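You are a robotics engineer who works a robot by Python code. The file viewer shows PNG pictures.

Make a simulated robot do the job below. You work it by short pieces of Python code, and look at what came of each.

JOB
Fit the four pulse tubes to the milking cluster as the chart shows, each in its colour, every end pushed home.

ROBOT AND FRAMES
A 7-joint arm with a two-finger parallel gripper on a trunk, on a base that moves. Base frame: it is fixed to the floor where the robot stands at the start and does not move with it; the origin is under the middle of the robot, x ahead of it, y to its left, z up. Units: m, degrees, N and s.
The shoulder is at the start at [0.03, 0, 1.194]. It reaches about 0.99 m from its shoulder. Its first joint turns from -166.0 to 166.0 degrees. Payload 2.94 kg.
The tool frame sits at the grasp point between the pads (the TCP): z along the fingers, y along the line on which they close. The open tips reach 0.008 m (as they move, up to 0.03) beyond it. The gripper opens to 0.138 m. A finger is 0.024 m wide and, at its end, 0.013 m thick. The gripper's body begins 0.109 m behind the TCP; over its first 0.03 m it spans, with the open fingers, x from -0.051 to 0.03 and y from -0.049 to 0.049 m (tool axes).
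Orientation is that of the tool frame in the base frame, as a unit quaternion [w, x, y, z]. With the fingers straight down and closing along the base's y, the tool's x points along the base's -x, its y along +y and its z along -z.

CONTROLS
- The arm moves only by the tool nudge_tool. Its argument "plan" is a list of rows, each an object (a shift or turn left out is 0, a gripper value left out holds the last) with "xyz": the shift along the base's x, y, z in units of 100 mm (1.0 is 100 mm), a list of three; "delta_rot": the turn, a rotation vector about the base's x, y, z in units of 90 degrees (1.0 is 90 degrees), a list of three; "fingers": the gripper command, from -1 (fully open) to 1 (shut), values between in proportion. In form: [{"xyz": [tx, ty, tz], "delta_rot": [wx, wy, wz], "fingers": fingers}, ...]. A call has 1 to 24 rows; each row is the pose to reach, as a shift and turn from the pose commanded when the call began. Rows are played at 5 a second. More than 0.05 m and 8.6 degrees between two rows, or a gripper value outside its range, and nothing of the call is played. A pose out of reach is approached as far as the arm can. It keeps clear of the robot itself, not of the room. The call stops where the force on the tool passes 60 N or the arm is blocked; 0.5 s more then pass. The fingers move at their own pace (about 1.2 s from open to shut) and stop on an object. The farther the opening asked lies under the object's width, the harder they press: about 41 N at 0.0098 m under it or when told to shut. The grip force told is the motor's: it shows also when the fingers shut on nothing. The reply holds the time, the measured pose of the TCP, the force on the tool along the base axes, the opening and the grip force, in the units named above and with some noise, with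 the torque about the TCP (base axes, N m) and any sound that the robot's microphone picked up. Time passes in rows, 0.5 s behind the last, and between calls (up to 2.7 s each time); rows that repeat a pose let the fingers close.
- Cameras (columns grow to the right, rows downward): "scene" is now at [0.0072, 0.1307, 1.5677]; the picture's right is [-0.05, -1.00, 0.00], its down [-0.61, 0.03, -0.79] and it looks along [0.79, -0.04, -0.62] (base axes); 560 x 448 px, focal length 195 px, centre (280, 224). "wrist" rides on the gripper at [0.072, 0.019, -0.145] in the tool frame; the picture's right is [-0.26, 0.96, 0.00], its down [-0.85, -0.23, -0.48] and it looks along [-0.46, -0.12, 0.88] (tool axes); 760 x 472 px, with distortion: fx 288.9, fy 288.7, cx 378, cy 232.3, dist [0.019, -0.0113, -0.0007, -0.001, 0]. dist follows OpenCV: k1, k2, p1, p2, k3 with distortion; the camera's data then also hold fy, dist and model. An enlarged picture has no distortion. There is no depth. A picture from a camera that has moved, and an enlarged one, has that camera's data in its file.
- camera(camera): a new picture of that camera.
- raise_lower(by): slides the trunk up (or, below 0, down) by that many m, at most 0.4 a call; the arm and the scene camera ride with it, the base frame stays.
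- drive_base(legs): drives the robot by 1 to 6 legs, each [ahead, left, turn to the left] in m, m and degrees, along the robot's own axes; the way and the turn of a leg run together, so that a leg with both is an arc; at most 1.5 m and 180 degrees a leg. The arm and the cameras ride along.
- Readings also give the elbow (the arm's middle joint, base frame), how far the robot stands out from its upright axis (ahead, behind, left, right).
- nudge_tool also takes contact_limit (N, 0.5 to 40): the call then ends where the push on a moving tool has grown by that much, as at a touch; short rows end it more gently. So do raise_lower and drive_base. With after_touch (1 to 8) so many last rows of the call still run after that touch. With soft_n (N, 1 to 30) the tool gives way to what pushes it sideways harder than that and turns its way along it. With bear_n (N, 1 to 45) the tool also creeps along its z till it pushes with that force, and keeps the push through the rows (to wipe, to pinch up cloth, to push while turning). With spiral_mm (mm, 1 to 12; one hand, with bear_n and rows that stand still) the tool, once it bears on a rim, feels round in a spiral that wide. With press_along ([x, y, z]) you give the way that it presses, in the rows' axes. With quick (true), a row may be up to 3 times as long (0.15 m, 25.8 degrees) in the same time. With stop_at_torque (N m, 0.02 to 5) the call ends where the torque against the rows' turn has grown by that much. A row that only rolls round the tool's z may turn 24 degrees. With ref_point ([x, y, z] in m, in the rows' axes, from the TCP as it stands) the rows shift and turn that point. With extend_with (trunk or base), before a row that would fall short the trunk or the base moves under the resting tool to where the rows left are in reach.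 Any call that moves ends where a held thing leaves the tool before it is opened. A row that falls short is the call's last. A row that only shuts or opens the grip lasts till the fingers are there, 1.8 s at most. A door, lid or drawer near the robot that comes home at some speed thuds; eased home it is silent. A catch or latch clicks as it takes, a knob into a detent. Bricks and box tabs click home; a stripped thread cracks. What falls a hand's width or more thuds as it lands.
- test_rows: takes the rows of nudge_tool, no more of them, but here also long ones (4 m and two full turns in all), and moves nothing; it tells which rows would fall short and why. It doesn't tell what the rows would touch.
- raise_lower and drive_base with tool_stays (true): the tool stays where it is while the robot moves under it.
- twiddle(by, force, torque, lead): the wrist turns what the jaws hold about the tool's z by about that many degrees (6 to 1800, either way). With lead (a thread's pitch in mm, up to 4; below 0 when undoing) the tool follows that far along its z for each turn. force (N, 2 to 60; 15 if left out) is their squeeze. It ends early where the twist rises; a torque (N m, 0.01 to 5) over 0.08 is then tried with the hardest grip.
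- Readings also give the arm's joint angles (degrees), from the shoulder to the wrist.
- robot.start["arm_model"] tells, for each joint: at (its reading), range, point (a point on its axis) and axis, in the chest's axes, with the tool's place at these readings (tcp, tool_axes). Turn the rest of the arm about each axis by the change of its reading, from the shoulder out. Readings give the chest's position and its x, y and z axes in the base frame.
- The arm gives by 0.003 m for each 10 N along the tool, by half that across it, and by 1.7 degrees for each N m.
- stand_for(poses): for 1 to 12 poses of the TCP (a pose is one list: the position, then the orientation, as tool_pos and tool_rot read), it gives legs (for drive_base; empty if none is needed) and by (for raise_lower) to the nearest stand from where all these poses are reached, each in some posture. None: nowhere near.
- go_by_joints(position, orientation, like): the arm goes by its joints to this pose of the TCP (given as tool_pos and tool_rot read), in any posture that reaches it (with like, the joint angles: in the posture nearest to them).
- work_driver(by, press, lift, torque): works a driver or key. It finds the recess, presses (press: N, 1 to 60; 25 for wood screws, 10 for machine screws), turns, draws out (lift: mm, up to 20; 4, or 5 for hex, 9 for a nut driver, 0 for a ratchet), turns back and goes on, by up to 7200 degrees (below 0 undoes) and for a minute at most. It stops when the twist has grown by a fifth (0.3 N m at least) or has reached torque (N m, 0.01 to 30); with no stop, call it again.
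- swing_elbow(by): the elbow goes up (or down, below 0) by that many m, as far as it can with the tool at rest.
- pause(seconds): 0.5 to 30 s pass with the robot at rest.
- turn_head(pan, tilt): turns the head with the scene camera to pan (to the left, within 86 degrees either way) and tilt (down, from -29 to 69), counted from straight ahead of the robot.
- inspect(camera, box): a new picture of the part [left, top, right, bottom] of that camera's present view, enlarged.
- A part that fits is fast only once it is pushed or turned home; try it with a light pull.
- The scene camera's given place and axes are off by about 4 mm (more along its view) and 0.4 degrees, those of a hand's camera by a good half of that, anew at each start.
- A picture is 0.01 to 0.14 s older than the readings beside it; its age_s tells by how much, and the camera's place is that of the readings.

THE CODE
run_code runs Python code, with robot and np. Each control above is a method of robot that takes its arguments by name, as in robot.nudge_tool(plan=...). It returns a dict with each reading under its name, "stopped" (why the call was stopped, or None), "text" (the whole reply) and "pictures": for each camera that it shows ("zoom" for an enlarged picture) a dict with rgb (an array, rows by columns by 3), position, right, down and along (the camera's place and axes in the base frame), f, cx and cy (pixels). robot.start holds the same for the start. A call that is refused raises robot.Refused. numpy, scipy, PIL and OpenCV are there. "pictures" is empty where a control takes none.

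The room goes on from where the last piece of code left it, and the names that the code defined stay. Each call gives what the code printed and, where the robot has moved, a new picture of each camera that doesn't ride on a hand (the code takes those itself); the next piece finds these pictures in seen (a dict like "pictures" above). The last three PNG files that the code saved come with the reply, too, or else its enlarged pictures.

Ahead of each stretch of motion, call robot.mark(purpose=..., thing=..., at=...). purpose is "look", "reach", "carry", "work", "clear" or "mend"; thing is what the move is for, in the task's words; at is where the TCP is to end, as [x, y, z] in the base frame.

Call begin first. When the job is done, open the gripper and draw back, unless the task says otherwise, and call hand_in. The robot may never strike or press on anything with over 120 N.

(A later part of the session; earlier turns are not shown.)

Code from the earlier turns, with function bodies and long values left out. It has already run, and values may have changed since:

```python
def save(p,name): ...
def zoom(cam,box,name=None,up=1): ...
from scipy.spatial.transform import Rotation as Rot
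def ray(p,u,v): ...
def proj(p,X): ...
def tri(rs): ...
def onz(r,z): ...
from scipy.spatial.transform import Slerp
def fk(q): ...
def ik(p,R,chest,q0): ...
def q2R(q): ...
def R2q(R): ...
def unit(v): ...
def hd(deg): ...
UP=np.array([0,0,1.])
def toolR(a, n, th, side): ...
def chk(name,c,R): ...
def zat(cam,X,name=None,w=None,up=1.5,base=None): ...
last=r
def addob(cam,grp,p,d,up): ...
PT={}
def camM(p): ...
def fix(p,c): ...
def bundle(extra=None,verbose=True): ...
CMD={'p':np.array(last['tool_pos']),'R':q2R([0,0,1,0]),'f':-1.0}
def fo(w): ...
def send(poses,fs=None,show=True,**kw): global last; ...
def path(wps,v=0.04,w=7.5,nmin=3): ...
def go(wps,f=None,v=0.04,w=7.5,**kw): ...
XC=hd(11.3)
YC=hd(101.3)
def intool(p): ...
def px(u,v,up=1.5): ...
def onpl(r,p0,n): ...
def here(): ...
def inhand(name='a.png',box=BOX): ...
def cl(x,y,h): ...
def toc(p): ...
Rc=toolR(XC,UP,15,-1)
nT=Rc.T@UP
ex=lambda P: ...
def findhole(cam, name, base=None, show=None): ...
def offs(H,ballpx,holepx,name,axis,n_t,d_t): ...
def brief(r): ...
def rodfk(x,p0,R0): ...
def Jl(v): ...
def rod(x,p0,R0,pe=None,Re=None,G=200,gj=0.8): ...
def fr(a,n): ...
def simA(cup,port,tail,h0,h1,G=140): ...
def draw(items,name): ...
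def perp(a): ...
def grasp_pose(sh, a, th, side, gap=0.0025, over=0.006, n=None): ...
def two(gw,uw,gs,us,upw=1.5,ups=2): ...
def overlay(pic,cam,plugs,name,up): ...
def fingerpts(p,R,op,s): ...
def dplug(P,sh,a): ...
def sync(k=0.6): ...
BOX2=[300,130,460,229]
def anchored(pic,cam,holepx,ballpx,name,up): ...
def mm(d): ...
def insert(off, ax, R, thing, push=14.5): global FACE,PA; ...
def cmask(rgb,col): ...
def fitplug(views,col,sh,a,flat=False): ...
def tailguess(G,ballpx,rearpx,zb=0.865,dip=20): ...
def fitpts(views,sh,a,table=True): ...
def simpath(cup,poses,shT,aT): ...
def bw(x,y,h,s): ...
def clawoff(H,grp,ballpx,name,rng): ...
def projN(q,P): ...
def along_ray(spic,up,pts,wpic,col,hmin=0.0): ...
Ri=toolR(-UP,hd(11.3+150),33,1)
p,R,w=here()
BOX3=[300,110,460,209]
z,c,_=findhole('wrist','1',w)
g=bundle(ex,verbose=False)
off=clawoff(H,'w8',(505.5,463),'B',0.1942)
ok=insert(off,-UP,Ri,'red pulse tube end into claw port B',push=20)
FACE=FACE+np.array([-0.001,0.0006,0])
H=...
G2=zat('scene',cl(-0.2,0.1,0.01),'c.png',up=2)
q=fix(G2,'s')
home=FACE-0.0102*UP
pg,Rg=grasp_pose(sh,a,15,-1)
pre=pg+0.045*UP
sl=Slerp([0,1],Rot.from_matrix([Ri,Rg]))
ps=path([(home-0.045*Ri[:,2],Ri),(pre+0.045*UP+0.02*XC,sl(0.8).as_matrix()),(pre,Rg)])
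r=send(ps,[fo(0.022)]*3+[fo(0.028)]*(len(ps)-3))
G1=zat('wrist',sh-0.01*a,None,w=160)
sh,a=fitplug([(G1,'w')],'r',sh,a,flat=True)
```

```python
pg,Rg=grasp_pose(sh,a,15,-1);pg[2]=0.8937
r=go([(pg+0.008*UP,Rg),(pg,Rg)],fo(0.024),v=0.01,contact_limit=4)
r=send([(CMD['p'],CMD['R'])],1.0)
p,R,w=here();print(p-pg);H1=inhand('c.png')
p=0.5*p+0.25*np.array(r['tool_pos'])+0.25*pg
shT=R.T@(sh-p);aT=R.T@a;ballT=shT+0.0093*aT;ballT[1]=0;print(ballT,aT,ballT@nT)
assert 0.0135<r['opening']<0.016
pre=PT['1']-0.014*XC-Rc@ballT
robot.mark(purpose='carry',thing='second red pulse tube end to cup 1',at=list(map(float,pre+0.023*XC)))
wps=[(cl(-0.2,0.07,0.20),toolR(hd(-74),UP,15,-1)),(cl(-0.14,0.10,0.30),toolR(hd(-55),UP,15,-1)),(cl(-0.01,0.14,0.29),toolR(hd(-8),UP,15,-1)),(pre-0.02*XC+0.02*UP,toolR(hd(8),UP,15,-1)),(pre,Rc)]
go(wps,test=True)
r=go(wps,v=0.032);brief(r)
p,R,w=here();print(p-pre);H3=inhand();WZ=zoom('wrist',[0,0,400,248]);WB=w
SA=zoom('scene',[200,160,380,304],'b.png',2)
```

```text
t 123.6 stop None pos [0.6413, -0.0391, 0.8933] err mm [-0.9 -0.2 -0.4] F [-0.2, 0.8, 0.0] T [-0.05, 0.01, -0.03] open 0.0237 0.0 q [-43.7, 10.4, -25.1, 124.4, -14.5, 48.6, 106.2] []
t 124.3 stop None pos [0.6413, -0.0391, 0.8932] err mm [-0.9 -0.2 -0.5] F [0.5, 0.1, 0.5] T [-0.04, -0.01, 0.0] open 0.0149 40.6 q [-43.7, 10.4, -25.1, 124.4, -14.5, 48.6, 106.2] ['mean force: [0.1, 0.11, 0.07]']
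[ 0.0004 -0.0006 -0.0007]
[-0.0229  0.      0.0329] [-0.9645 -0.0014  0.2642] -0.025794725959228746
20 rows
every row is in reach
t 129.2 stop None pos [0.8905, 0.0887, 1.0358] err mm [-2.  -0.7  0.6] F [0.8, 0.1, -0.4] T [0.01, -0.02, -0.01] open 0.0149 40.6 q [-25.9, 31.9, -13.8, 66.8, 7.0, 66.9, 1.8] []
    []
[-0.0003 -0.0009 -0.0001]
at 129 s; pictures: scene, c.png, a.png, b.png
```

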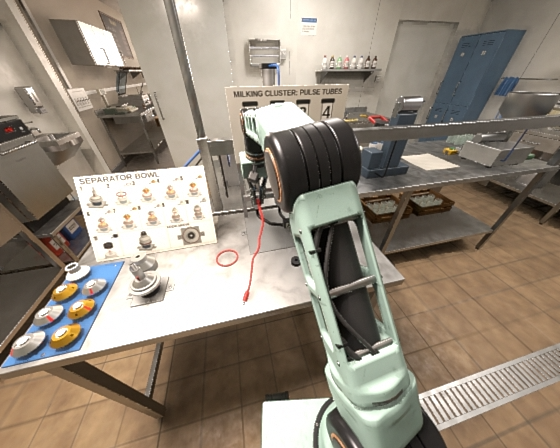

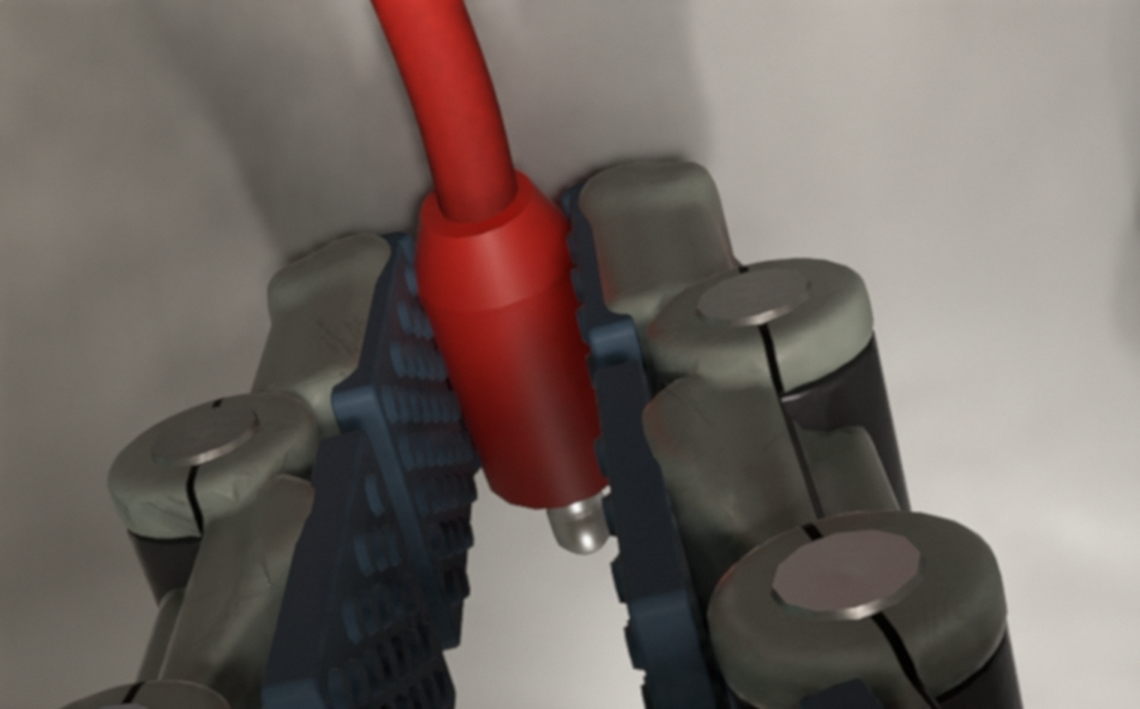

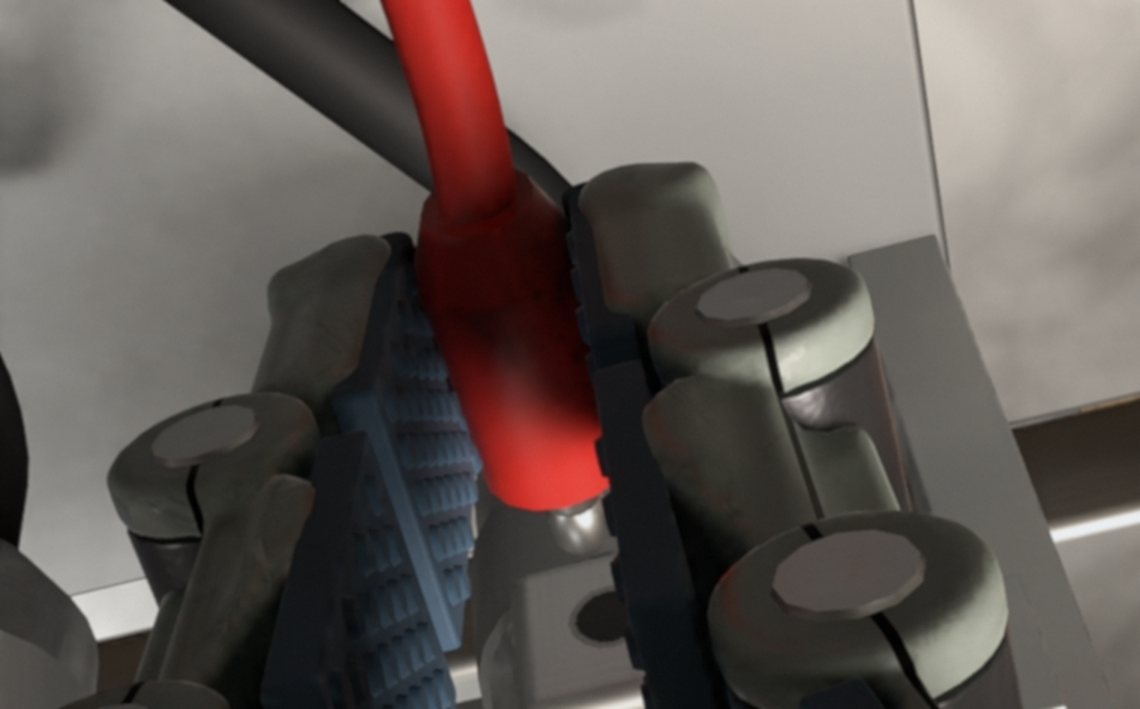

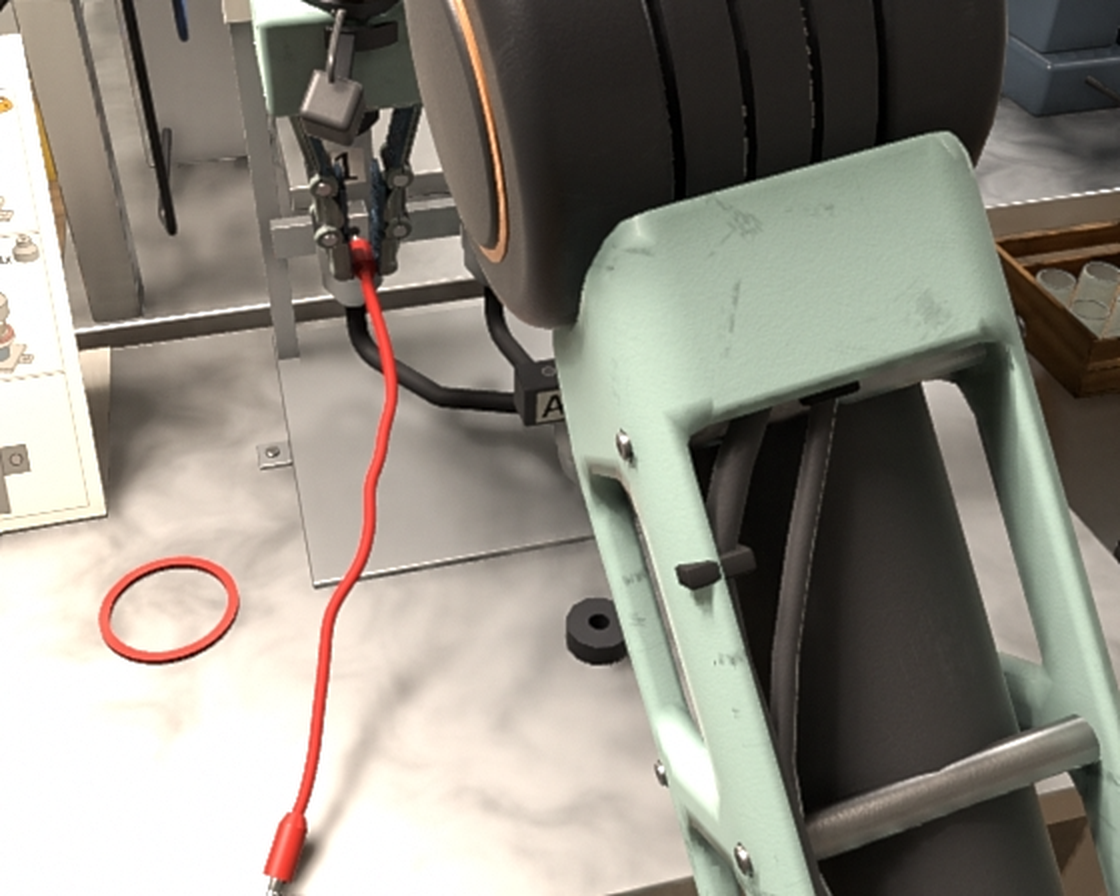

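```python
d=offs(H3,(583,528),(610,614),'1',XC,nT,-0.0257)
assert abs(d@YC)<0.003 and abs(d[2])<0.003
ok=insert(-(d+0.0005*UP),XC,Rc,'second red pulse tube end into cup 1',push=18);print(ok)
if last['wrist_force'][0]<-12:
    r=send([(FACE+s*0.001*XC,Rc) for s in (13,10,8.3,7.2)]);brief(r);print('depth',(here()[0]-PA)@XC*1e3)
H=inhand()
G2=zat('scene',cl(-0.21,0.24,0.01),'b.png',up=2)
save(robot.camera(camera='wrist')['pictures']['wrist'],'c.png')
```

```text
ball [-0.0233 -0.0006  0.0329] hole-ball by picture [14.  -0.3 -1.3] by fit [14.   1.3 -0.1]
t 131.9 stop stopped in row 9: the force on the tool changed by as much as was asked; the commanded pose now lies on the row's line, as far along as the tool got pos [0.9085, 0.0913, 1.0338] err mm [-0.8 -1.1 -0.6] F [1.9, 0.1, 1.6] T [0.01, -0.12, -0.04] open 0.0149 40.5 q [-25.0, 35.2, -13.6, 61.5, 7.3, 68.8, 2.0] []
    ["stopped in row 9: the force on the tool changed by as much as was asked; the commanded pose now lies on the row's line, as far along as the tool got"]
depth 4.792793223911142
False
at 132 s; pictures: scene, a.png, b.png, c.png
```

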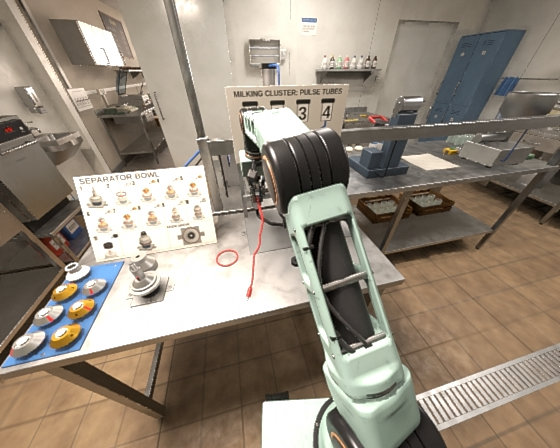

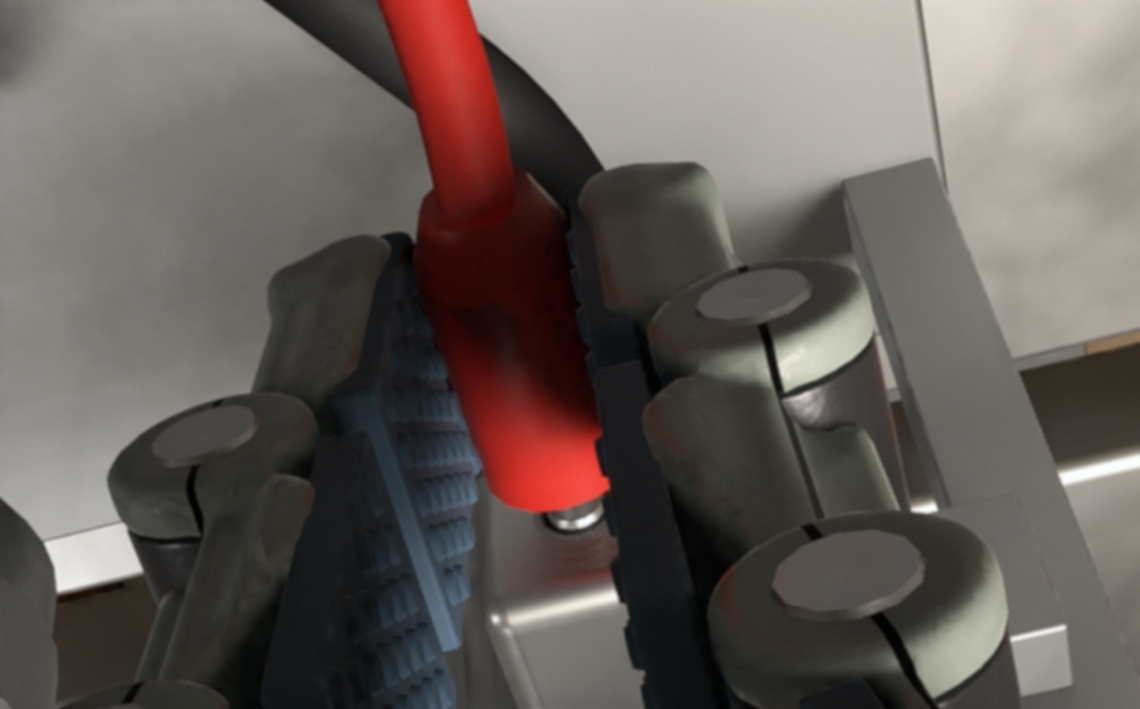

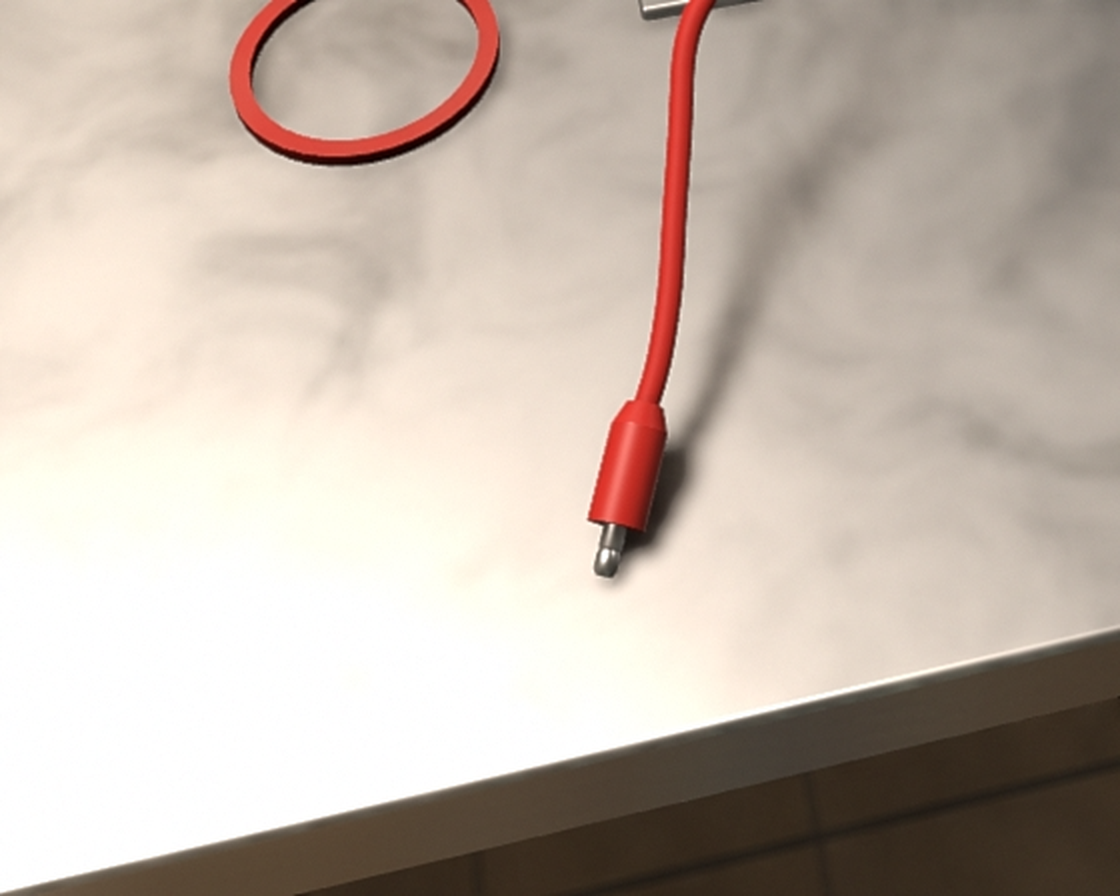

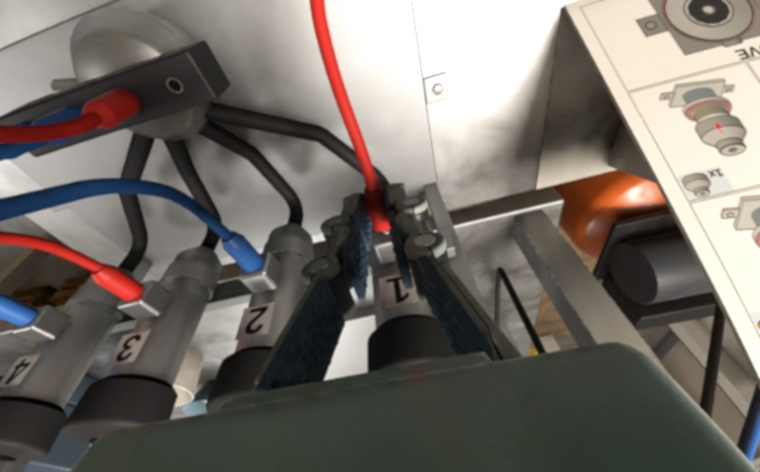

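```python
CMD['p']=FACE+0.0028*XC;CMD['R']=Rc;FACE=FACE+0.0004*UP
r=send([(FACE+s*0.001*XC,Rc) for s in np.linspace(4.5,18,8)],contact_limit=26);brief(r);print('depth',(here()[0]-PA)@XC*1e3)
if r['wrist_force'][0]<-12 and not r['stopped']:
    r=send([(FACE+s*0.001*XC,Rc) for s in (13,10,8.3,7.2)]);brief(r);print('depth',(here()[0]-PA)@XC*1e3)
H=inhand()
G2=zat('scene',cl(-0.21,0.24,0.01),'b.png',up=2)
```

```text
t 133.8 stop None pos [0.916, 0.093, 1.0343] err mm [-8.  -2.3 -0.5] F [-13.9, -4.0, 2.0] T [-0.08, 0.34, -0.05] open 0.0149 41.0 q [-24.1, 38.6, -13.3, 55.6, 7.7, 72.8, 2.2] []
    ['heard: snap']
depth 10.571512848565332
t 135.0 stop None pos [0.9148, 0.0932, 1.0345] err mm [ 1.4 -0.  -0.3] F [8.1, 1.5, 1.5] T [0.05, -0.25, -0.04] open 0.0149 41.3 q [-24.7, 36.1, -13.4, 60.0, 7.4, 69.1, 2.0] []
    []
depth 9.661728244086598
at 135 s; pictures: scene, a.png, b.png
```

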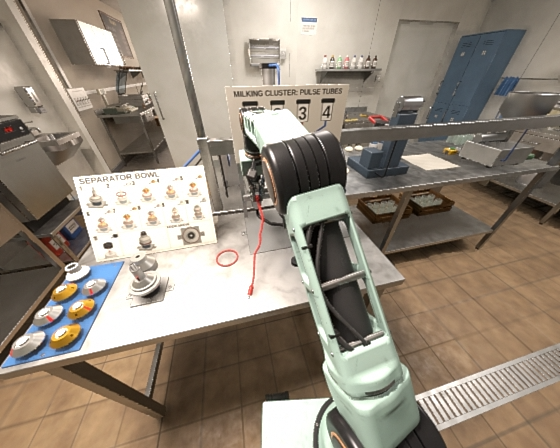

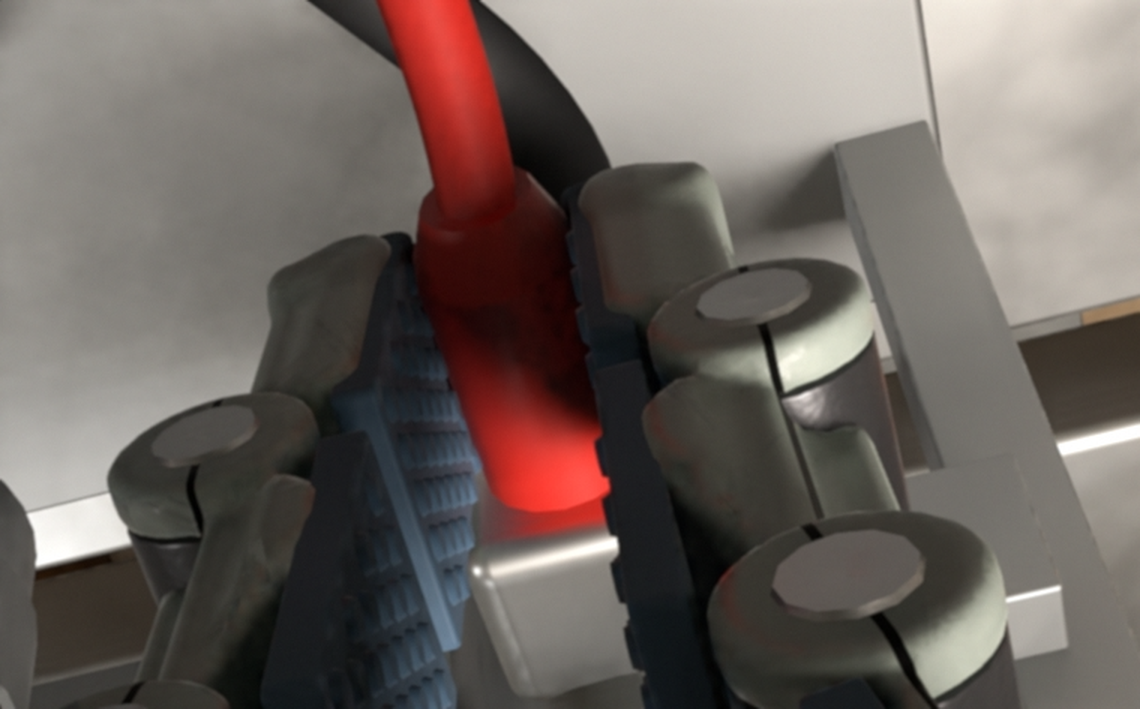

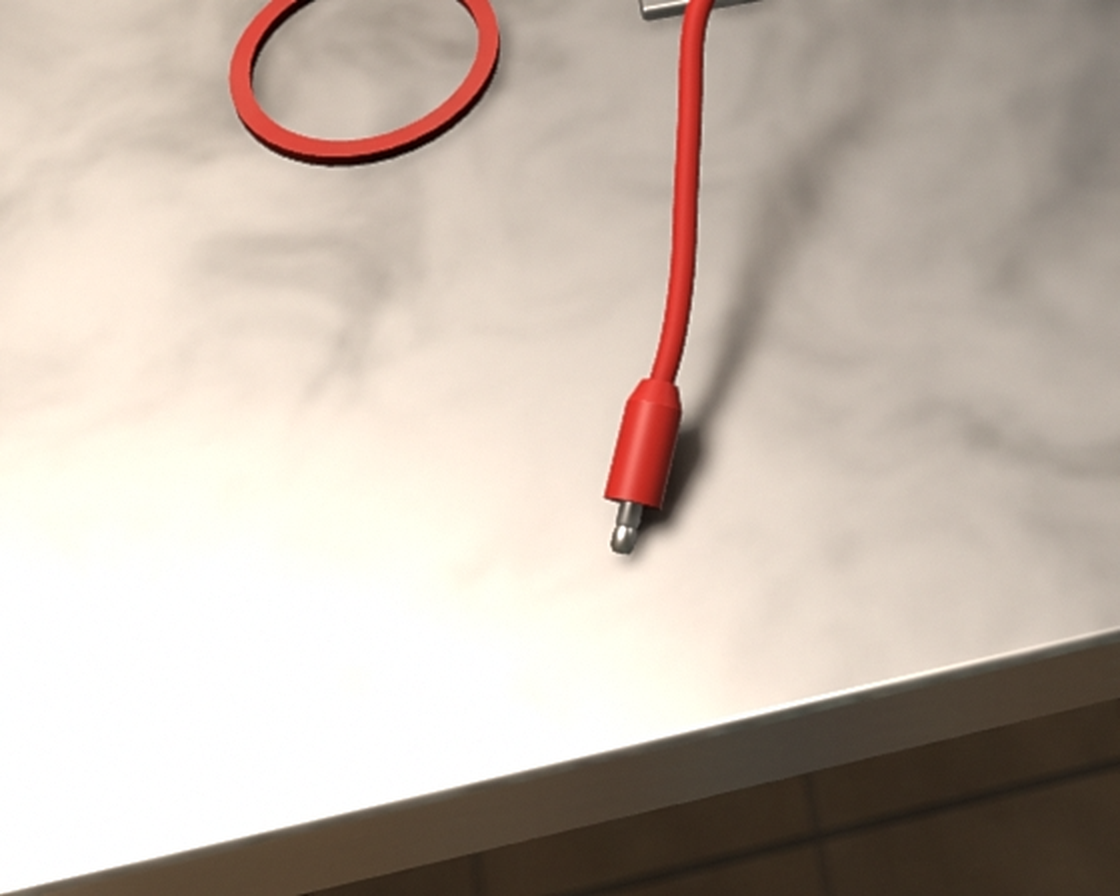

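```python
sh,a=tailguess(G2,(623,540),(659,383),zb=0.8645,dip=20)
home=FACE+0.0105*XC
robot.mark(purpose='clear',thing='red pulse tube end at cup 1',at=list(map(float,home-0.015*XC+0.04*UP)))
r=send([(home,Rc),(home,Rc)],fo(0.028))
pg,Rg=grasp_pose(sh,a,33,1)
robot.mark(purpose='reach',thing='free end of the second red pulse tube',at=list(map(float,pg)))
pre=pg-0.045*Rg[:,2]
sl=Slerp([0,1],Rot.from_matrix([Rc,Rg]))
r=go([(home-0.015*XC+0.04*UP,Rc),(cl(-0.11,0.195,0.18),sl(0.65).as_matrix()),(pre,Rg)])
print(sync(0.6))
G1=zat('wrist',sh-0.01*a,None,w=160);G2=zat('scene',sh+0.02*UP,'b.png',up=2)
sh,a=fitplug([(G1,'w'),(G2,'s')],'r',sh,a);overlay(G1,'w',[(sh,a)],'a.png',1.5)
```

```text
[-0.2293  0.2358  0.0045] 0.039337468472879916 168.0184242043402
t 135.5 stop None pos [0.9149, 0.0954, 1.0333] err mm [-1.7  1.6 -1.5] F [-0.6, -0.2, -0.7] T [-0.05, -0.03, 0.03] open 0.0275 0.1 q [-24.5, 36.8, -13.2, 59.0, 7.6, 69.9, 2.0] []
t 138.4 stop None pos [0.6263, 0.1085, 0.9422] err mm [ 2.   0.2 -3.2] F [0.6, -0.2, 0.6] T [0.01, 0.02, -0.01] open 0.0275 0.0 q [-35.3, 16.2, -11.5, 105.4, 11.6, 69.9, 30.9] []
[ 0.0022  0.0007 -0.0028]
shoulder [0.5985 0.1141 0.8592] [-0.219   0.2317 -0.0008] heading 166.7 dip 25.3 shift [ 0.0028  0.0014 -0.0002] median res 0.30
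at 138 s; pictures: scene, b.png, a.png
```

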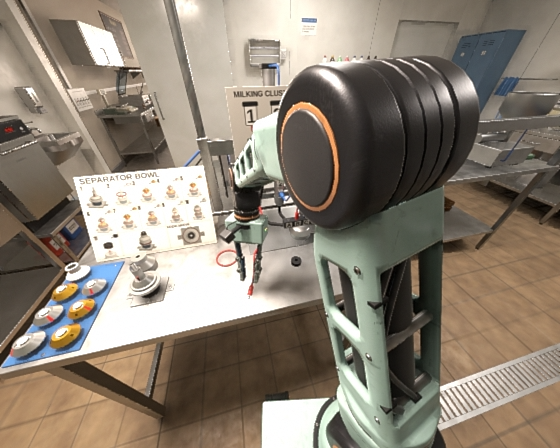

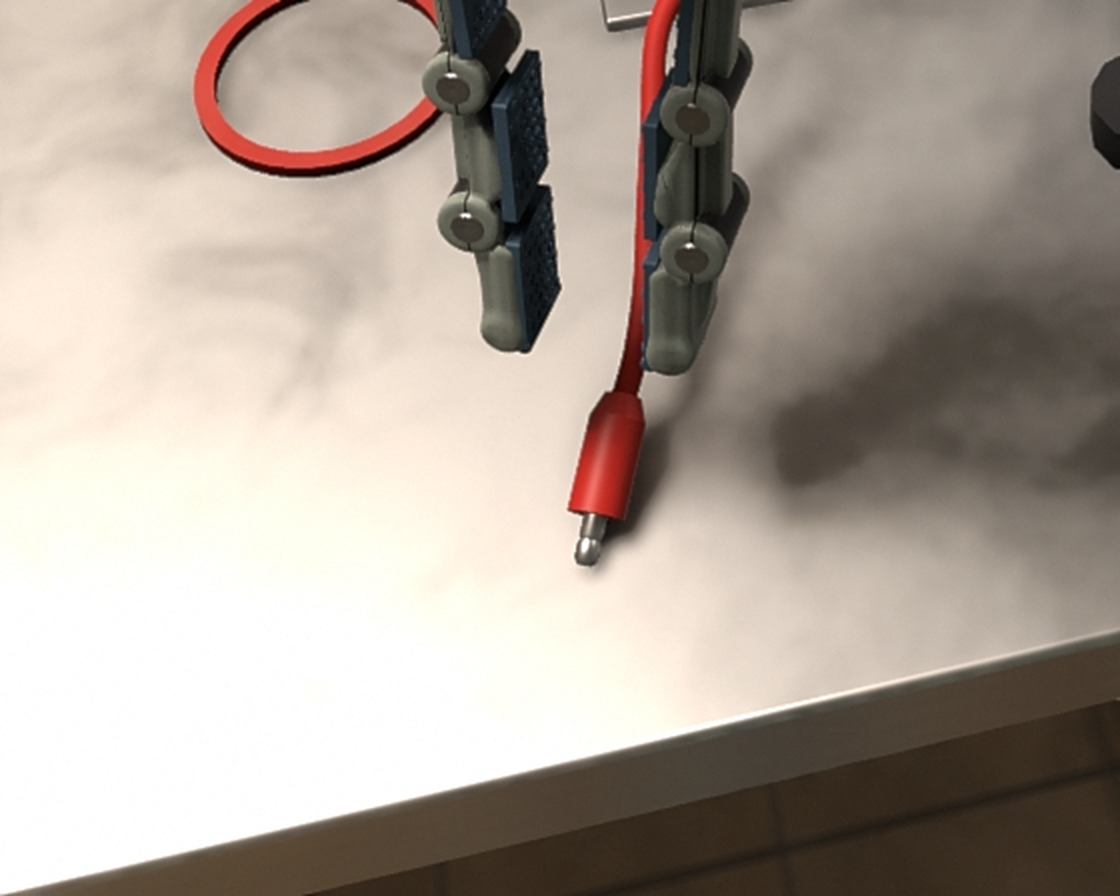

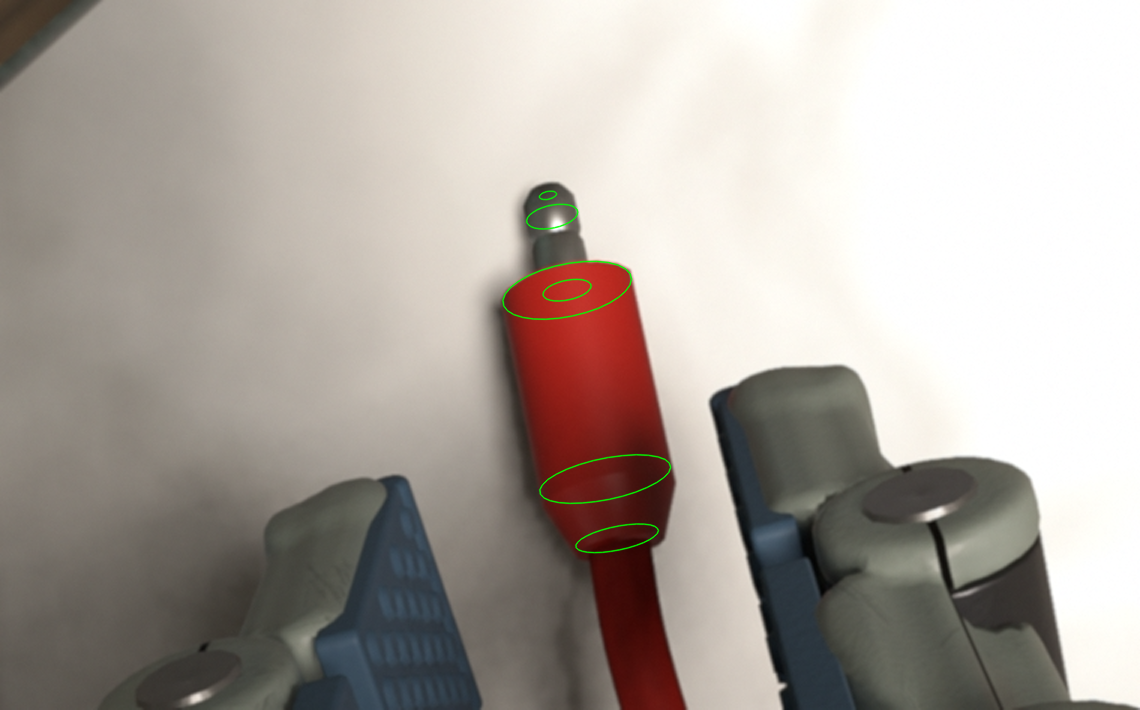

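```python
sh,a=fitpts([(G1,'w',1.5,[(551,210),(567,290),(620,547)]),(G2,'s',2,[(587,553),(596,515),(623,395)])],sh+0.007*UP,a)
pg,Rg=grasp_pose(sh,a,33,1,gap=0.0025,over=0.007)
r=go([(pg-0.01*Rg[:,2],Rg),(pg,Rg)],fo(0.023),v=0.01,w=5,contact_limit=3);brief(r)
assert not r['stopped']
r=send([(CMD['p'],CMD['R'])],1.0)
p,R,w=here();print(p-pg);H1=inhand('c.png')
p=0.6*p+0.2*np.array(r['tool_pos'])+0.2*pg
shT=R.T@(sh-p);aT=R.T@a;ballT=shT+0.0093*aT;ballT[1]=0;rng=np.linalg.norm(ballT-intool(H1)['position']);print(ballT,aT,rng)
assert 0.0135<r['opening']<0.016
print(sync(0.5))
Ri=toolR(-UP,hd(11.3+157),33,1)
pre=PT['A']+0.016*UP-Ri@ballT
sl=Slerp([0,1],Rot.from_matrix([CMD['R'],Ri]))
wps=[bw(-0.218,0.215,0.045,0.12),bw(-0.14,0.115,0.11,0.6),bw(-0.05,0.062,0.125,0.92),(pre,Ri)]
go(wps,test=True)
robot.mark(purpose='carry',thing='second red pulse tube end to claw port A',at=list(map(float,pre-0.025*UP)))
r=go(wps,v=0.028,w=6);brief(r)
p,R,w=here();print(p-pre,np.degrees(Rot.from_matrix(R@Ri.T).as_rotvec()))
H=inhand(box=BOX3);save(w,'b.png')
```

```text
shoulder [0.5982 0.1148 0.8667] [-0.2192  0.2325  0.0067] heading 166.7 dip 23.0 +-1.3 shift [-0.0013 -0.0003 -0.0009] max res 1.30
t 140.8 stop None pos [0.6129, 0.1107, 0.9005] err mm [-1.8 -0.2 -0.2] F [0.0, -0.6, -0.8] T [-0.01, 0.01, 0.03] open 0.0222 0.1 q [-37.0, 16.2, -10.9, 112.7, 11.0, 59.6, 33.3] []
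    []
t 141.6 stop None pos [0.6128, 0.1107, 0.9004] err mm [-1.9 -0.2 -0.3] F [0.4, 0.4, -0.8] T [-0.04, -0.05, -0.01] open 0.0146 40.8 q [-37.0, 16.3, -10.9, 112.7, 11.0, 59.6, 33.3] ['mean force: [0.16, -0.19, -0.26]']
[-0.0015  0.0004 -0.0006]
[0.0174 0.     0.0408] [ 0.8391 -0.0006  0.5441] 0.19436877851639411
[-0.0016  0.0003 -0.0006]
12 rows
every row is in reach
t 145.4 stop None pos [0.8202, -0.0164, 1.013] err mm [-3.4 -1.1  0.2] F [-0.9, -0.4, 0.1] T [-0.02, -0.04, 0.02] open 0.0146 40.5 q [-34.2, 5.1, -12.7, 128.8, -100.7, 27.3, 122.8] []
    []
[-0.0032  0.0005 -0.0002] [ 0.1861  0.0128 -0.0075]
at 145 s; pictures: scene, c.png, a.png, b.png
```

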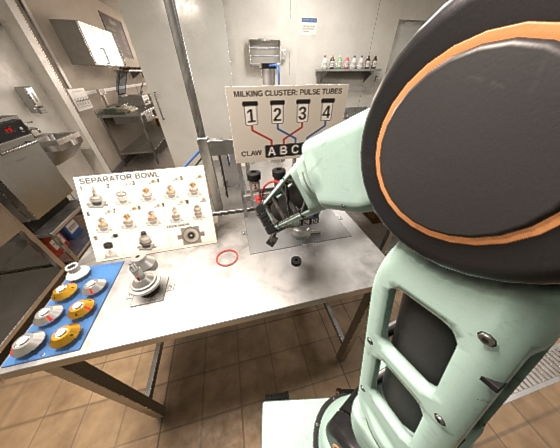

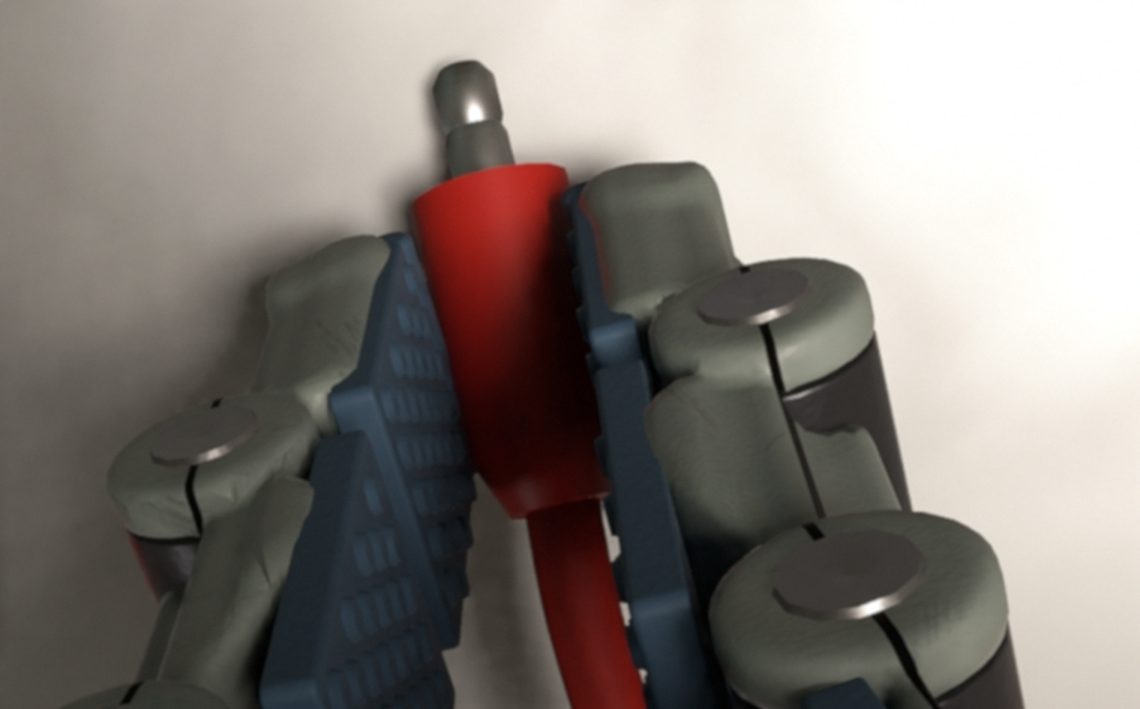

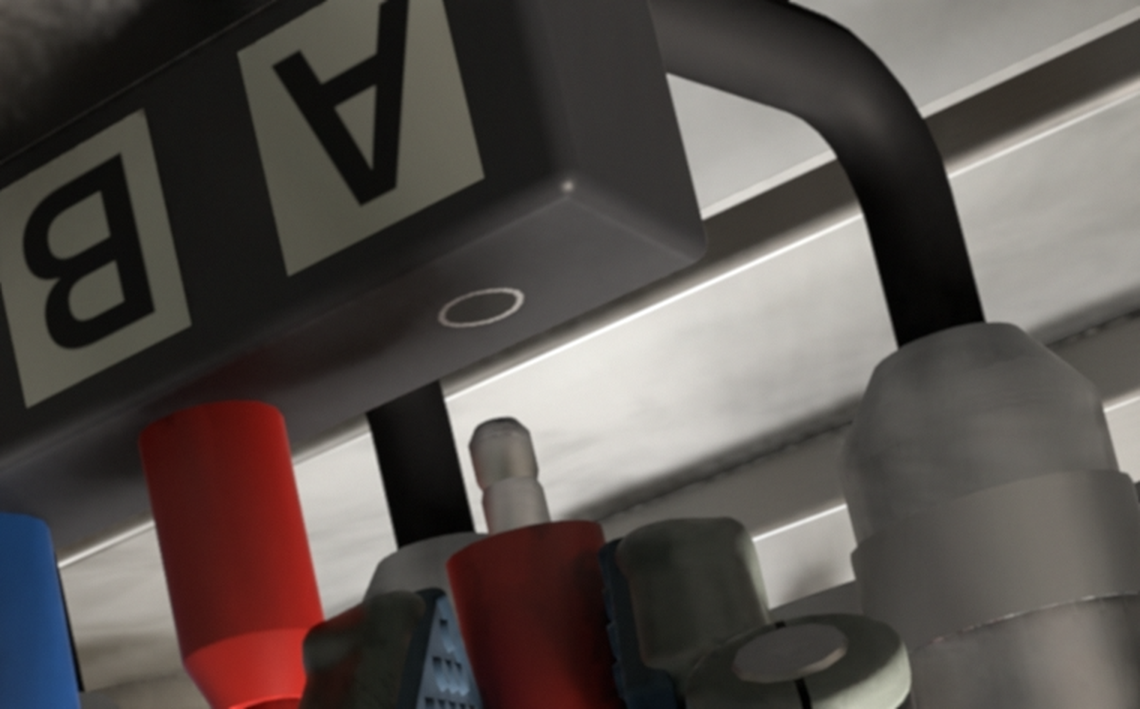

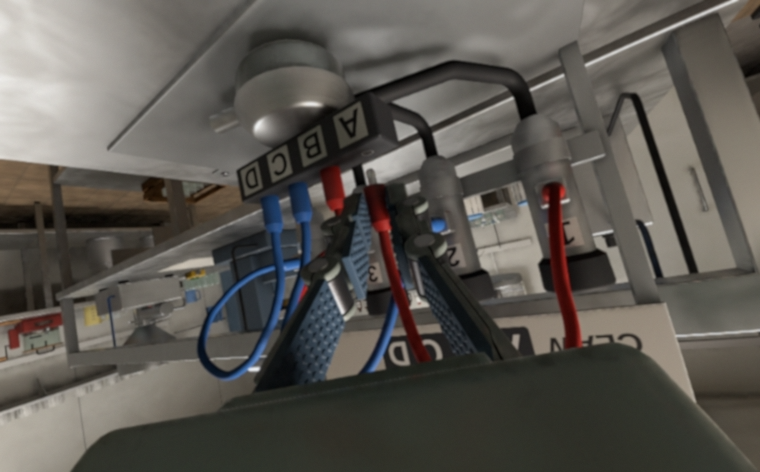

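```python
addob('w','w9',H,{'A':(481,307)},1.5)
g=bundle(ex,verbose=False);print(g['w9'])
off=clawoff(H,'w9',(502,448),'A',0.1952)
assert np.abs(off[:2]).max()<0.005
ok=insert(off,-UP,Ri,'second red pulse tube end into claw port A',push=20);print(ok)
H=inhand('b.png',box=BOX2)
if ok:
    r=send([(FACE-s*0.001*UP,Ri) for s in (14,10.5,8.8,7.6)]);brief(r);print('depth',-(here()[0]-PA)[2]*1e3)
    H=inhand(box=BOX2)
```

```text
[-0.      0.0007  0.0002 -0.0003 -0.     -0.    ]
off [-2.9  0.3 14.6] hole px [480.9951 307.0985]
t 147.6 stop None pos [0.8247, -0.0158, 0.9975] err mm [-1.8 -0.7  2.3] F [-2.4, -0.4, 3.0] T [-0.06, 0.01, 0.0] open 0.0146 41.1 q [-33.7, 7.5, -12.5, 129.3, -106.1, 27.4, 129.1] []
    []
depth 0.2382486281722329
t 149.4 stop None pos [0.8238, -0.0162, 0.9875] err mm [-2.7 -1.1  9.3] F [-3.9, -0.7, 16.3] T [-0.1, -0.26, -0.01] open 0.0146 40.5 q [-33.3, 9.1, -11.9, 130.4, -111.9, 28.8, 135.8] []
    ['heard: snap']
depth 10.447350852375582
True
t 150.5 stop None pos [0.8241, -0.0153, 0.9887] err mm [-2.4 -0.2 -1.9] F [-2.7, -0.2, -5.3] T [-0.03, 0.24, -0.02] open 0.0146 40.3 q [-33.3, 8.3, -12.2, 129.5, -107.4, 27.2, 130.7] []
    []
depth 8.011645880775632
at 151 s; pictures: scene, b.png, a.png
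```

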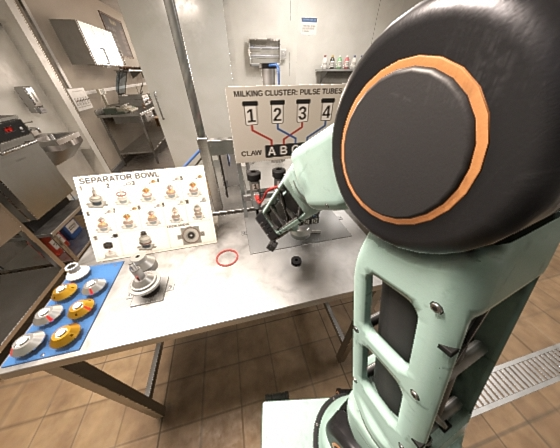

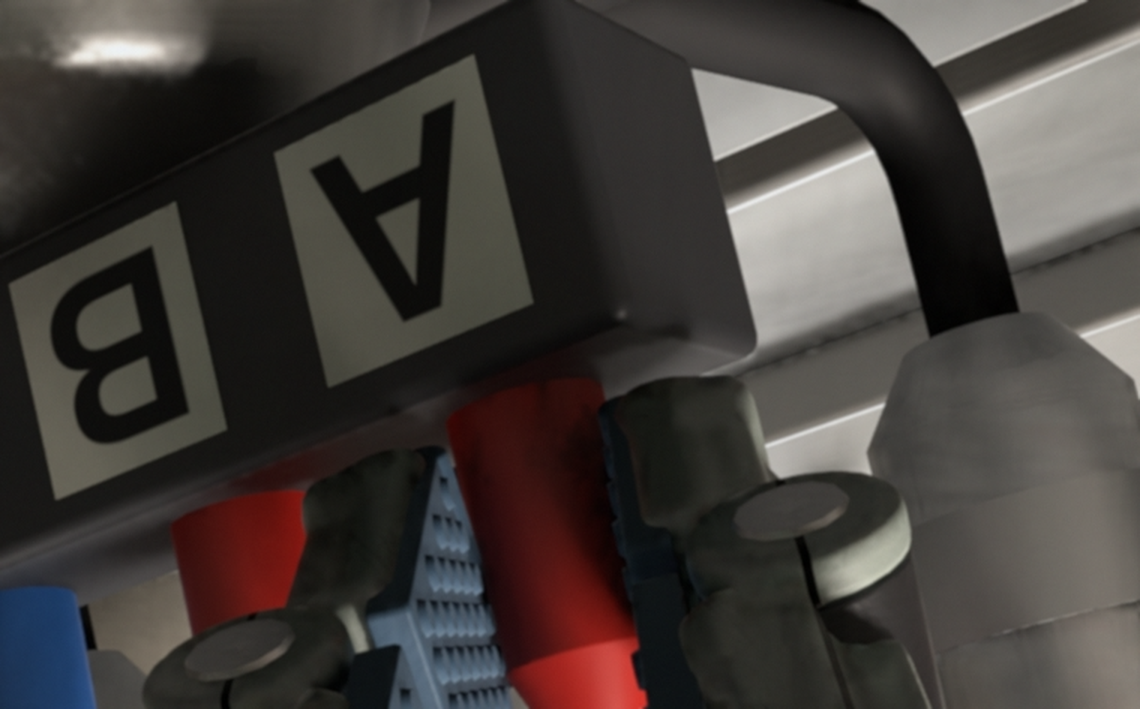

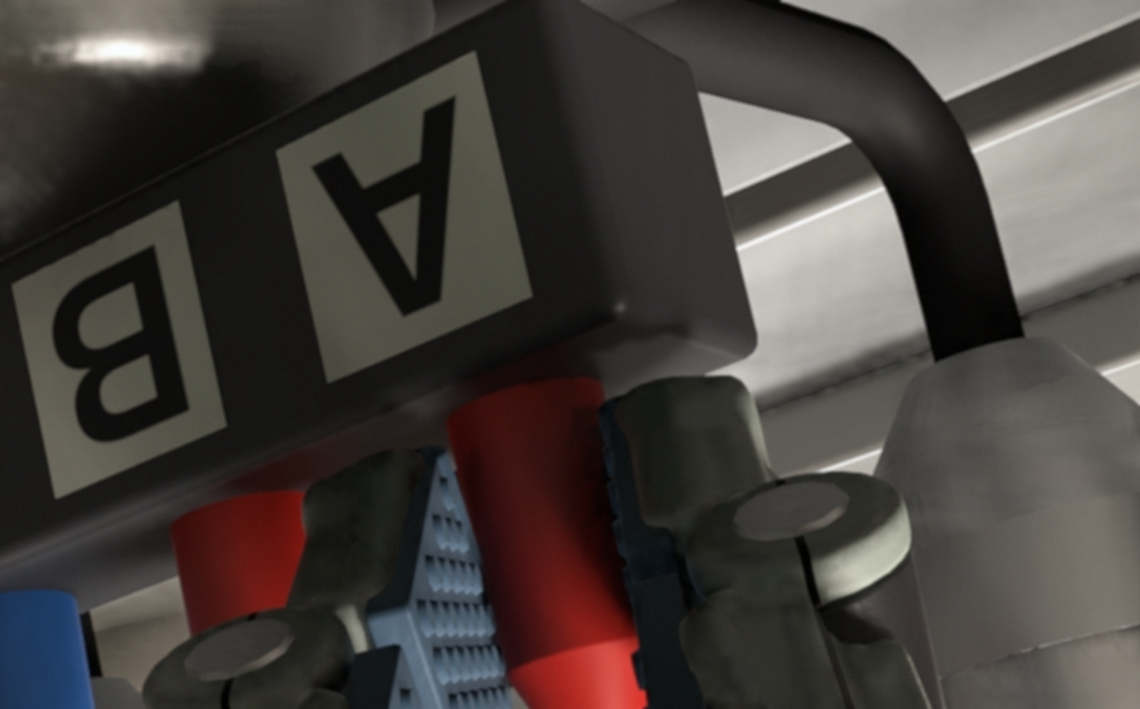

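```python
home=FACE-0.0098*UP+np.array([-0.0008,0,0])
Re=toolR(-UP,hd(11.3+157),55,1);pe=np.array([0.70,-0.01,1.06])
robot.mark(purpose='clear',thing='milking cluster',at=list(map(float,pe)))
r=send([(home,Ri),(home,Ri)],fo(0.022))
ps=path([(home-0.05*Ri[:,2],Ri),(pe,Re)],v=0.028,w=6)
r=send(ps,[fo(0.022)]*3+[-1.0]*(len(ps)-3));brief(r)
w=robot.camera(camera='wrist')['pictures']['wrist']
zat('wrist',cl(0.03,0,0.15),'a.png',w=380,base=w)
zat('wrist',cl(0,0,0.11),'b.png',w=170,base=w)
zoom('scene',[200,140,400,300],'c.png',2)
```

```text
t 151.6 stop None pos [0.8246, -0.016, 0.9896] err mm [-1.1 -0.9  1.2] F [0.1, -0.6, -0.6] T [0.01, -0.02, -0.03] open 0.0216 0.0 q [-33.2, 8.4, -12.1, 129.6, -108.4, 27.5, 131.8] []
t 153.7 stop None pos [0.6963, -0.0097, 1.0599] err mm [-3.7  0.3 -0.1] F [0.1, 0.2, -1.2] T [-0.01, 0.0, 0.0] open 0.1378 0.1 q [-45.7, -14.0, -17.9, 125.4, -37.2, 44.9, 60.3] []
    []
at 154 s; pictures: scene, a.png, b.png, c.png
```

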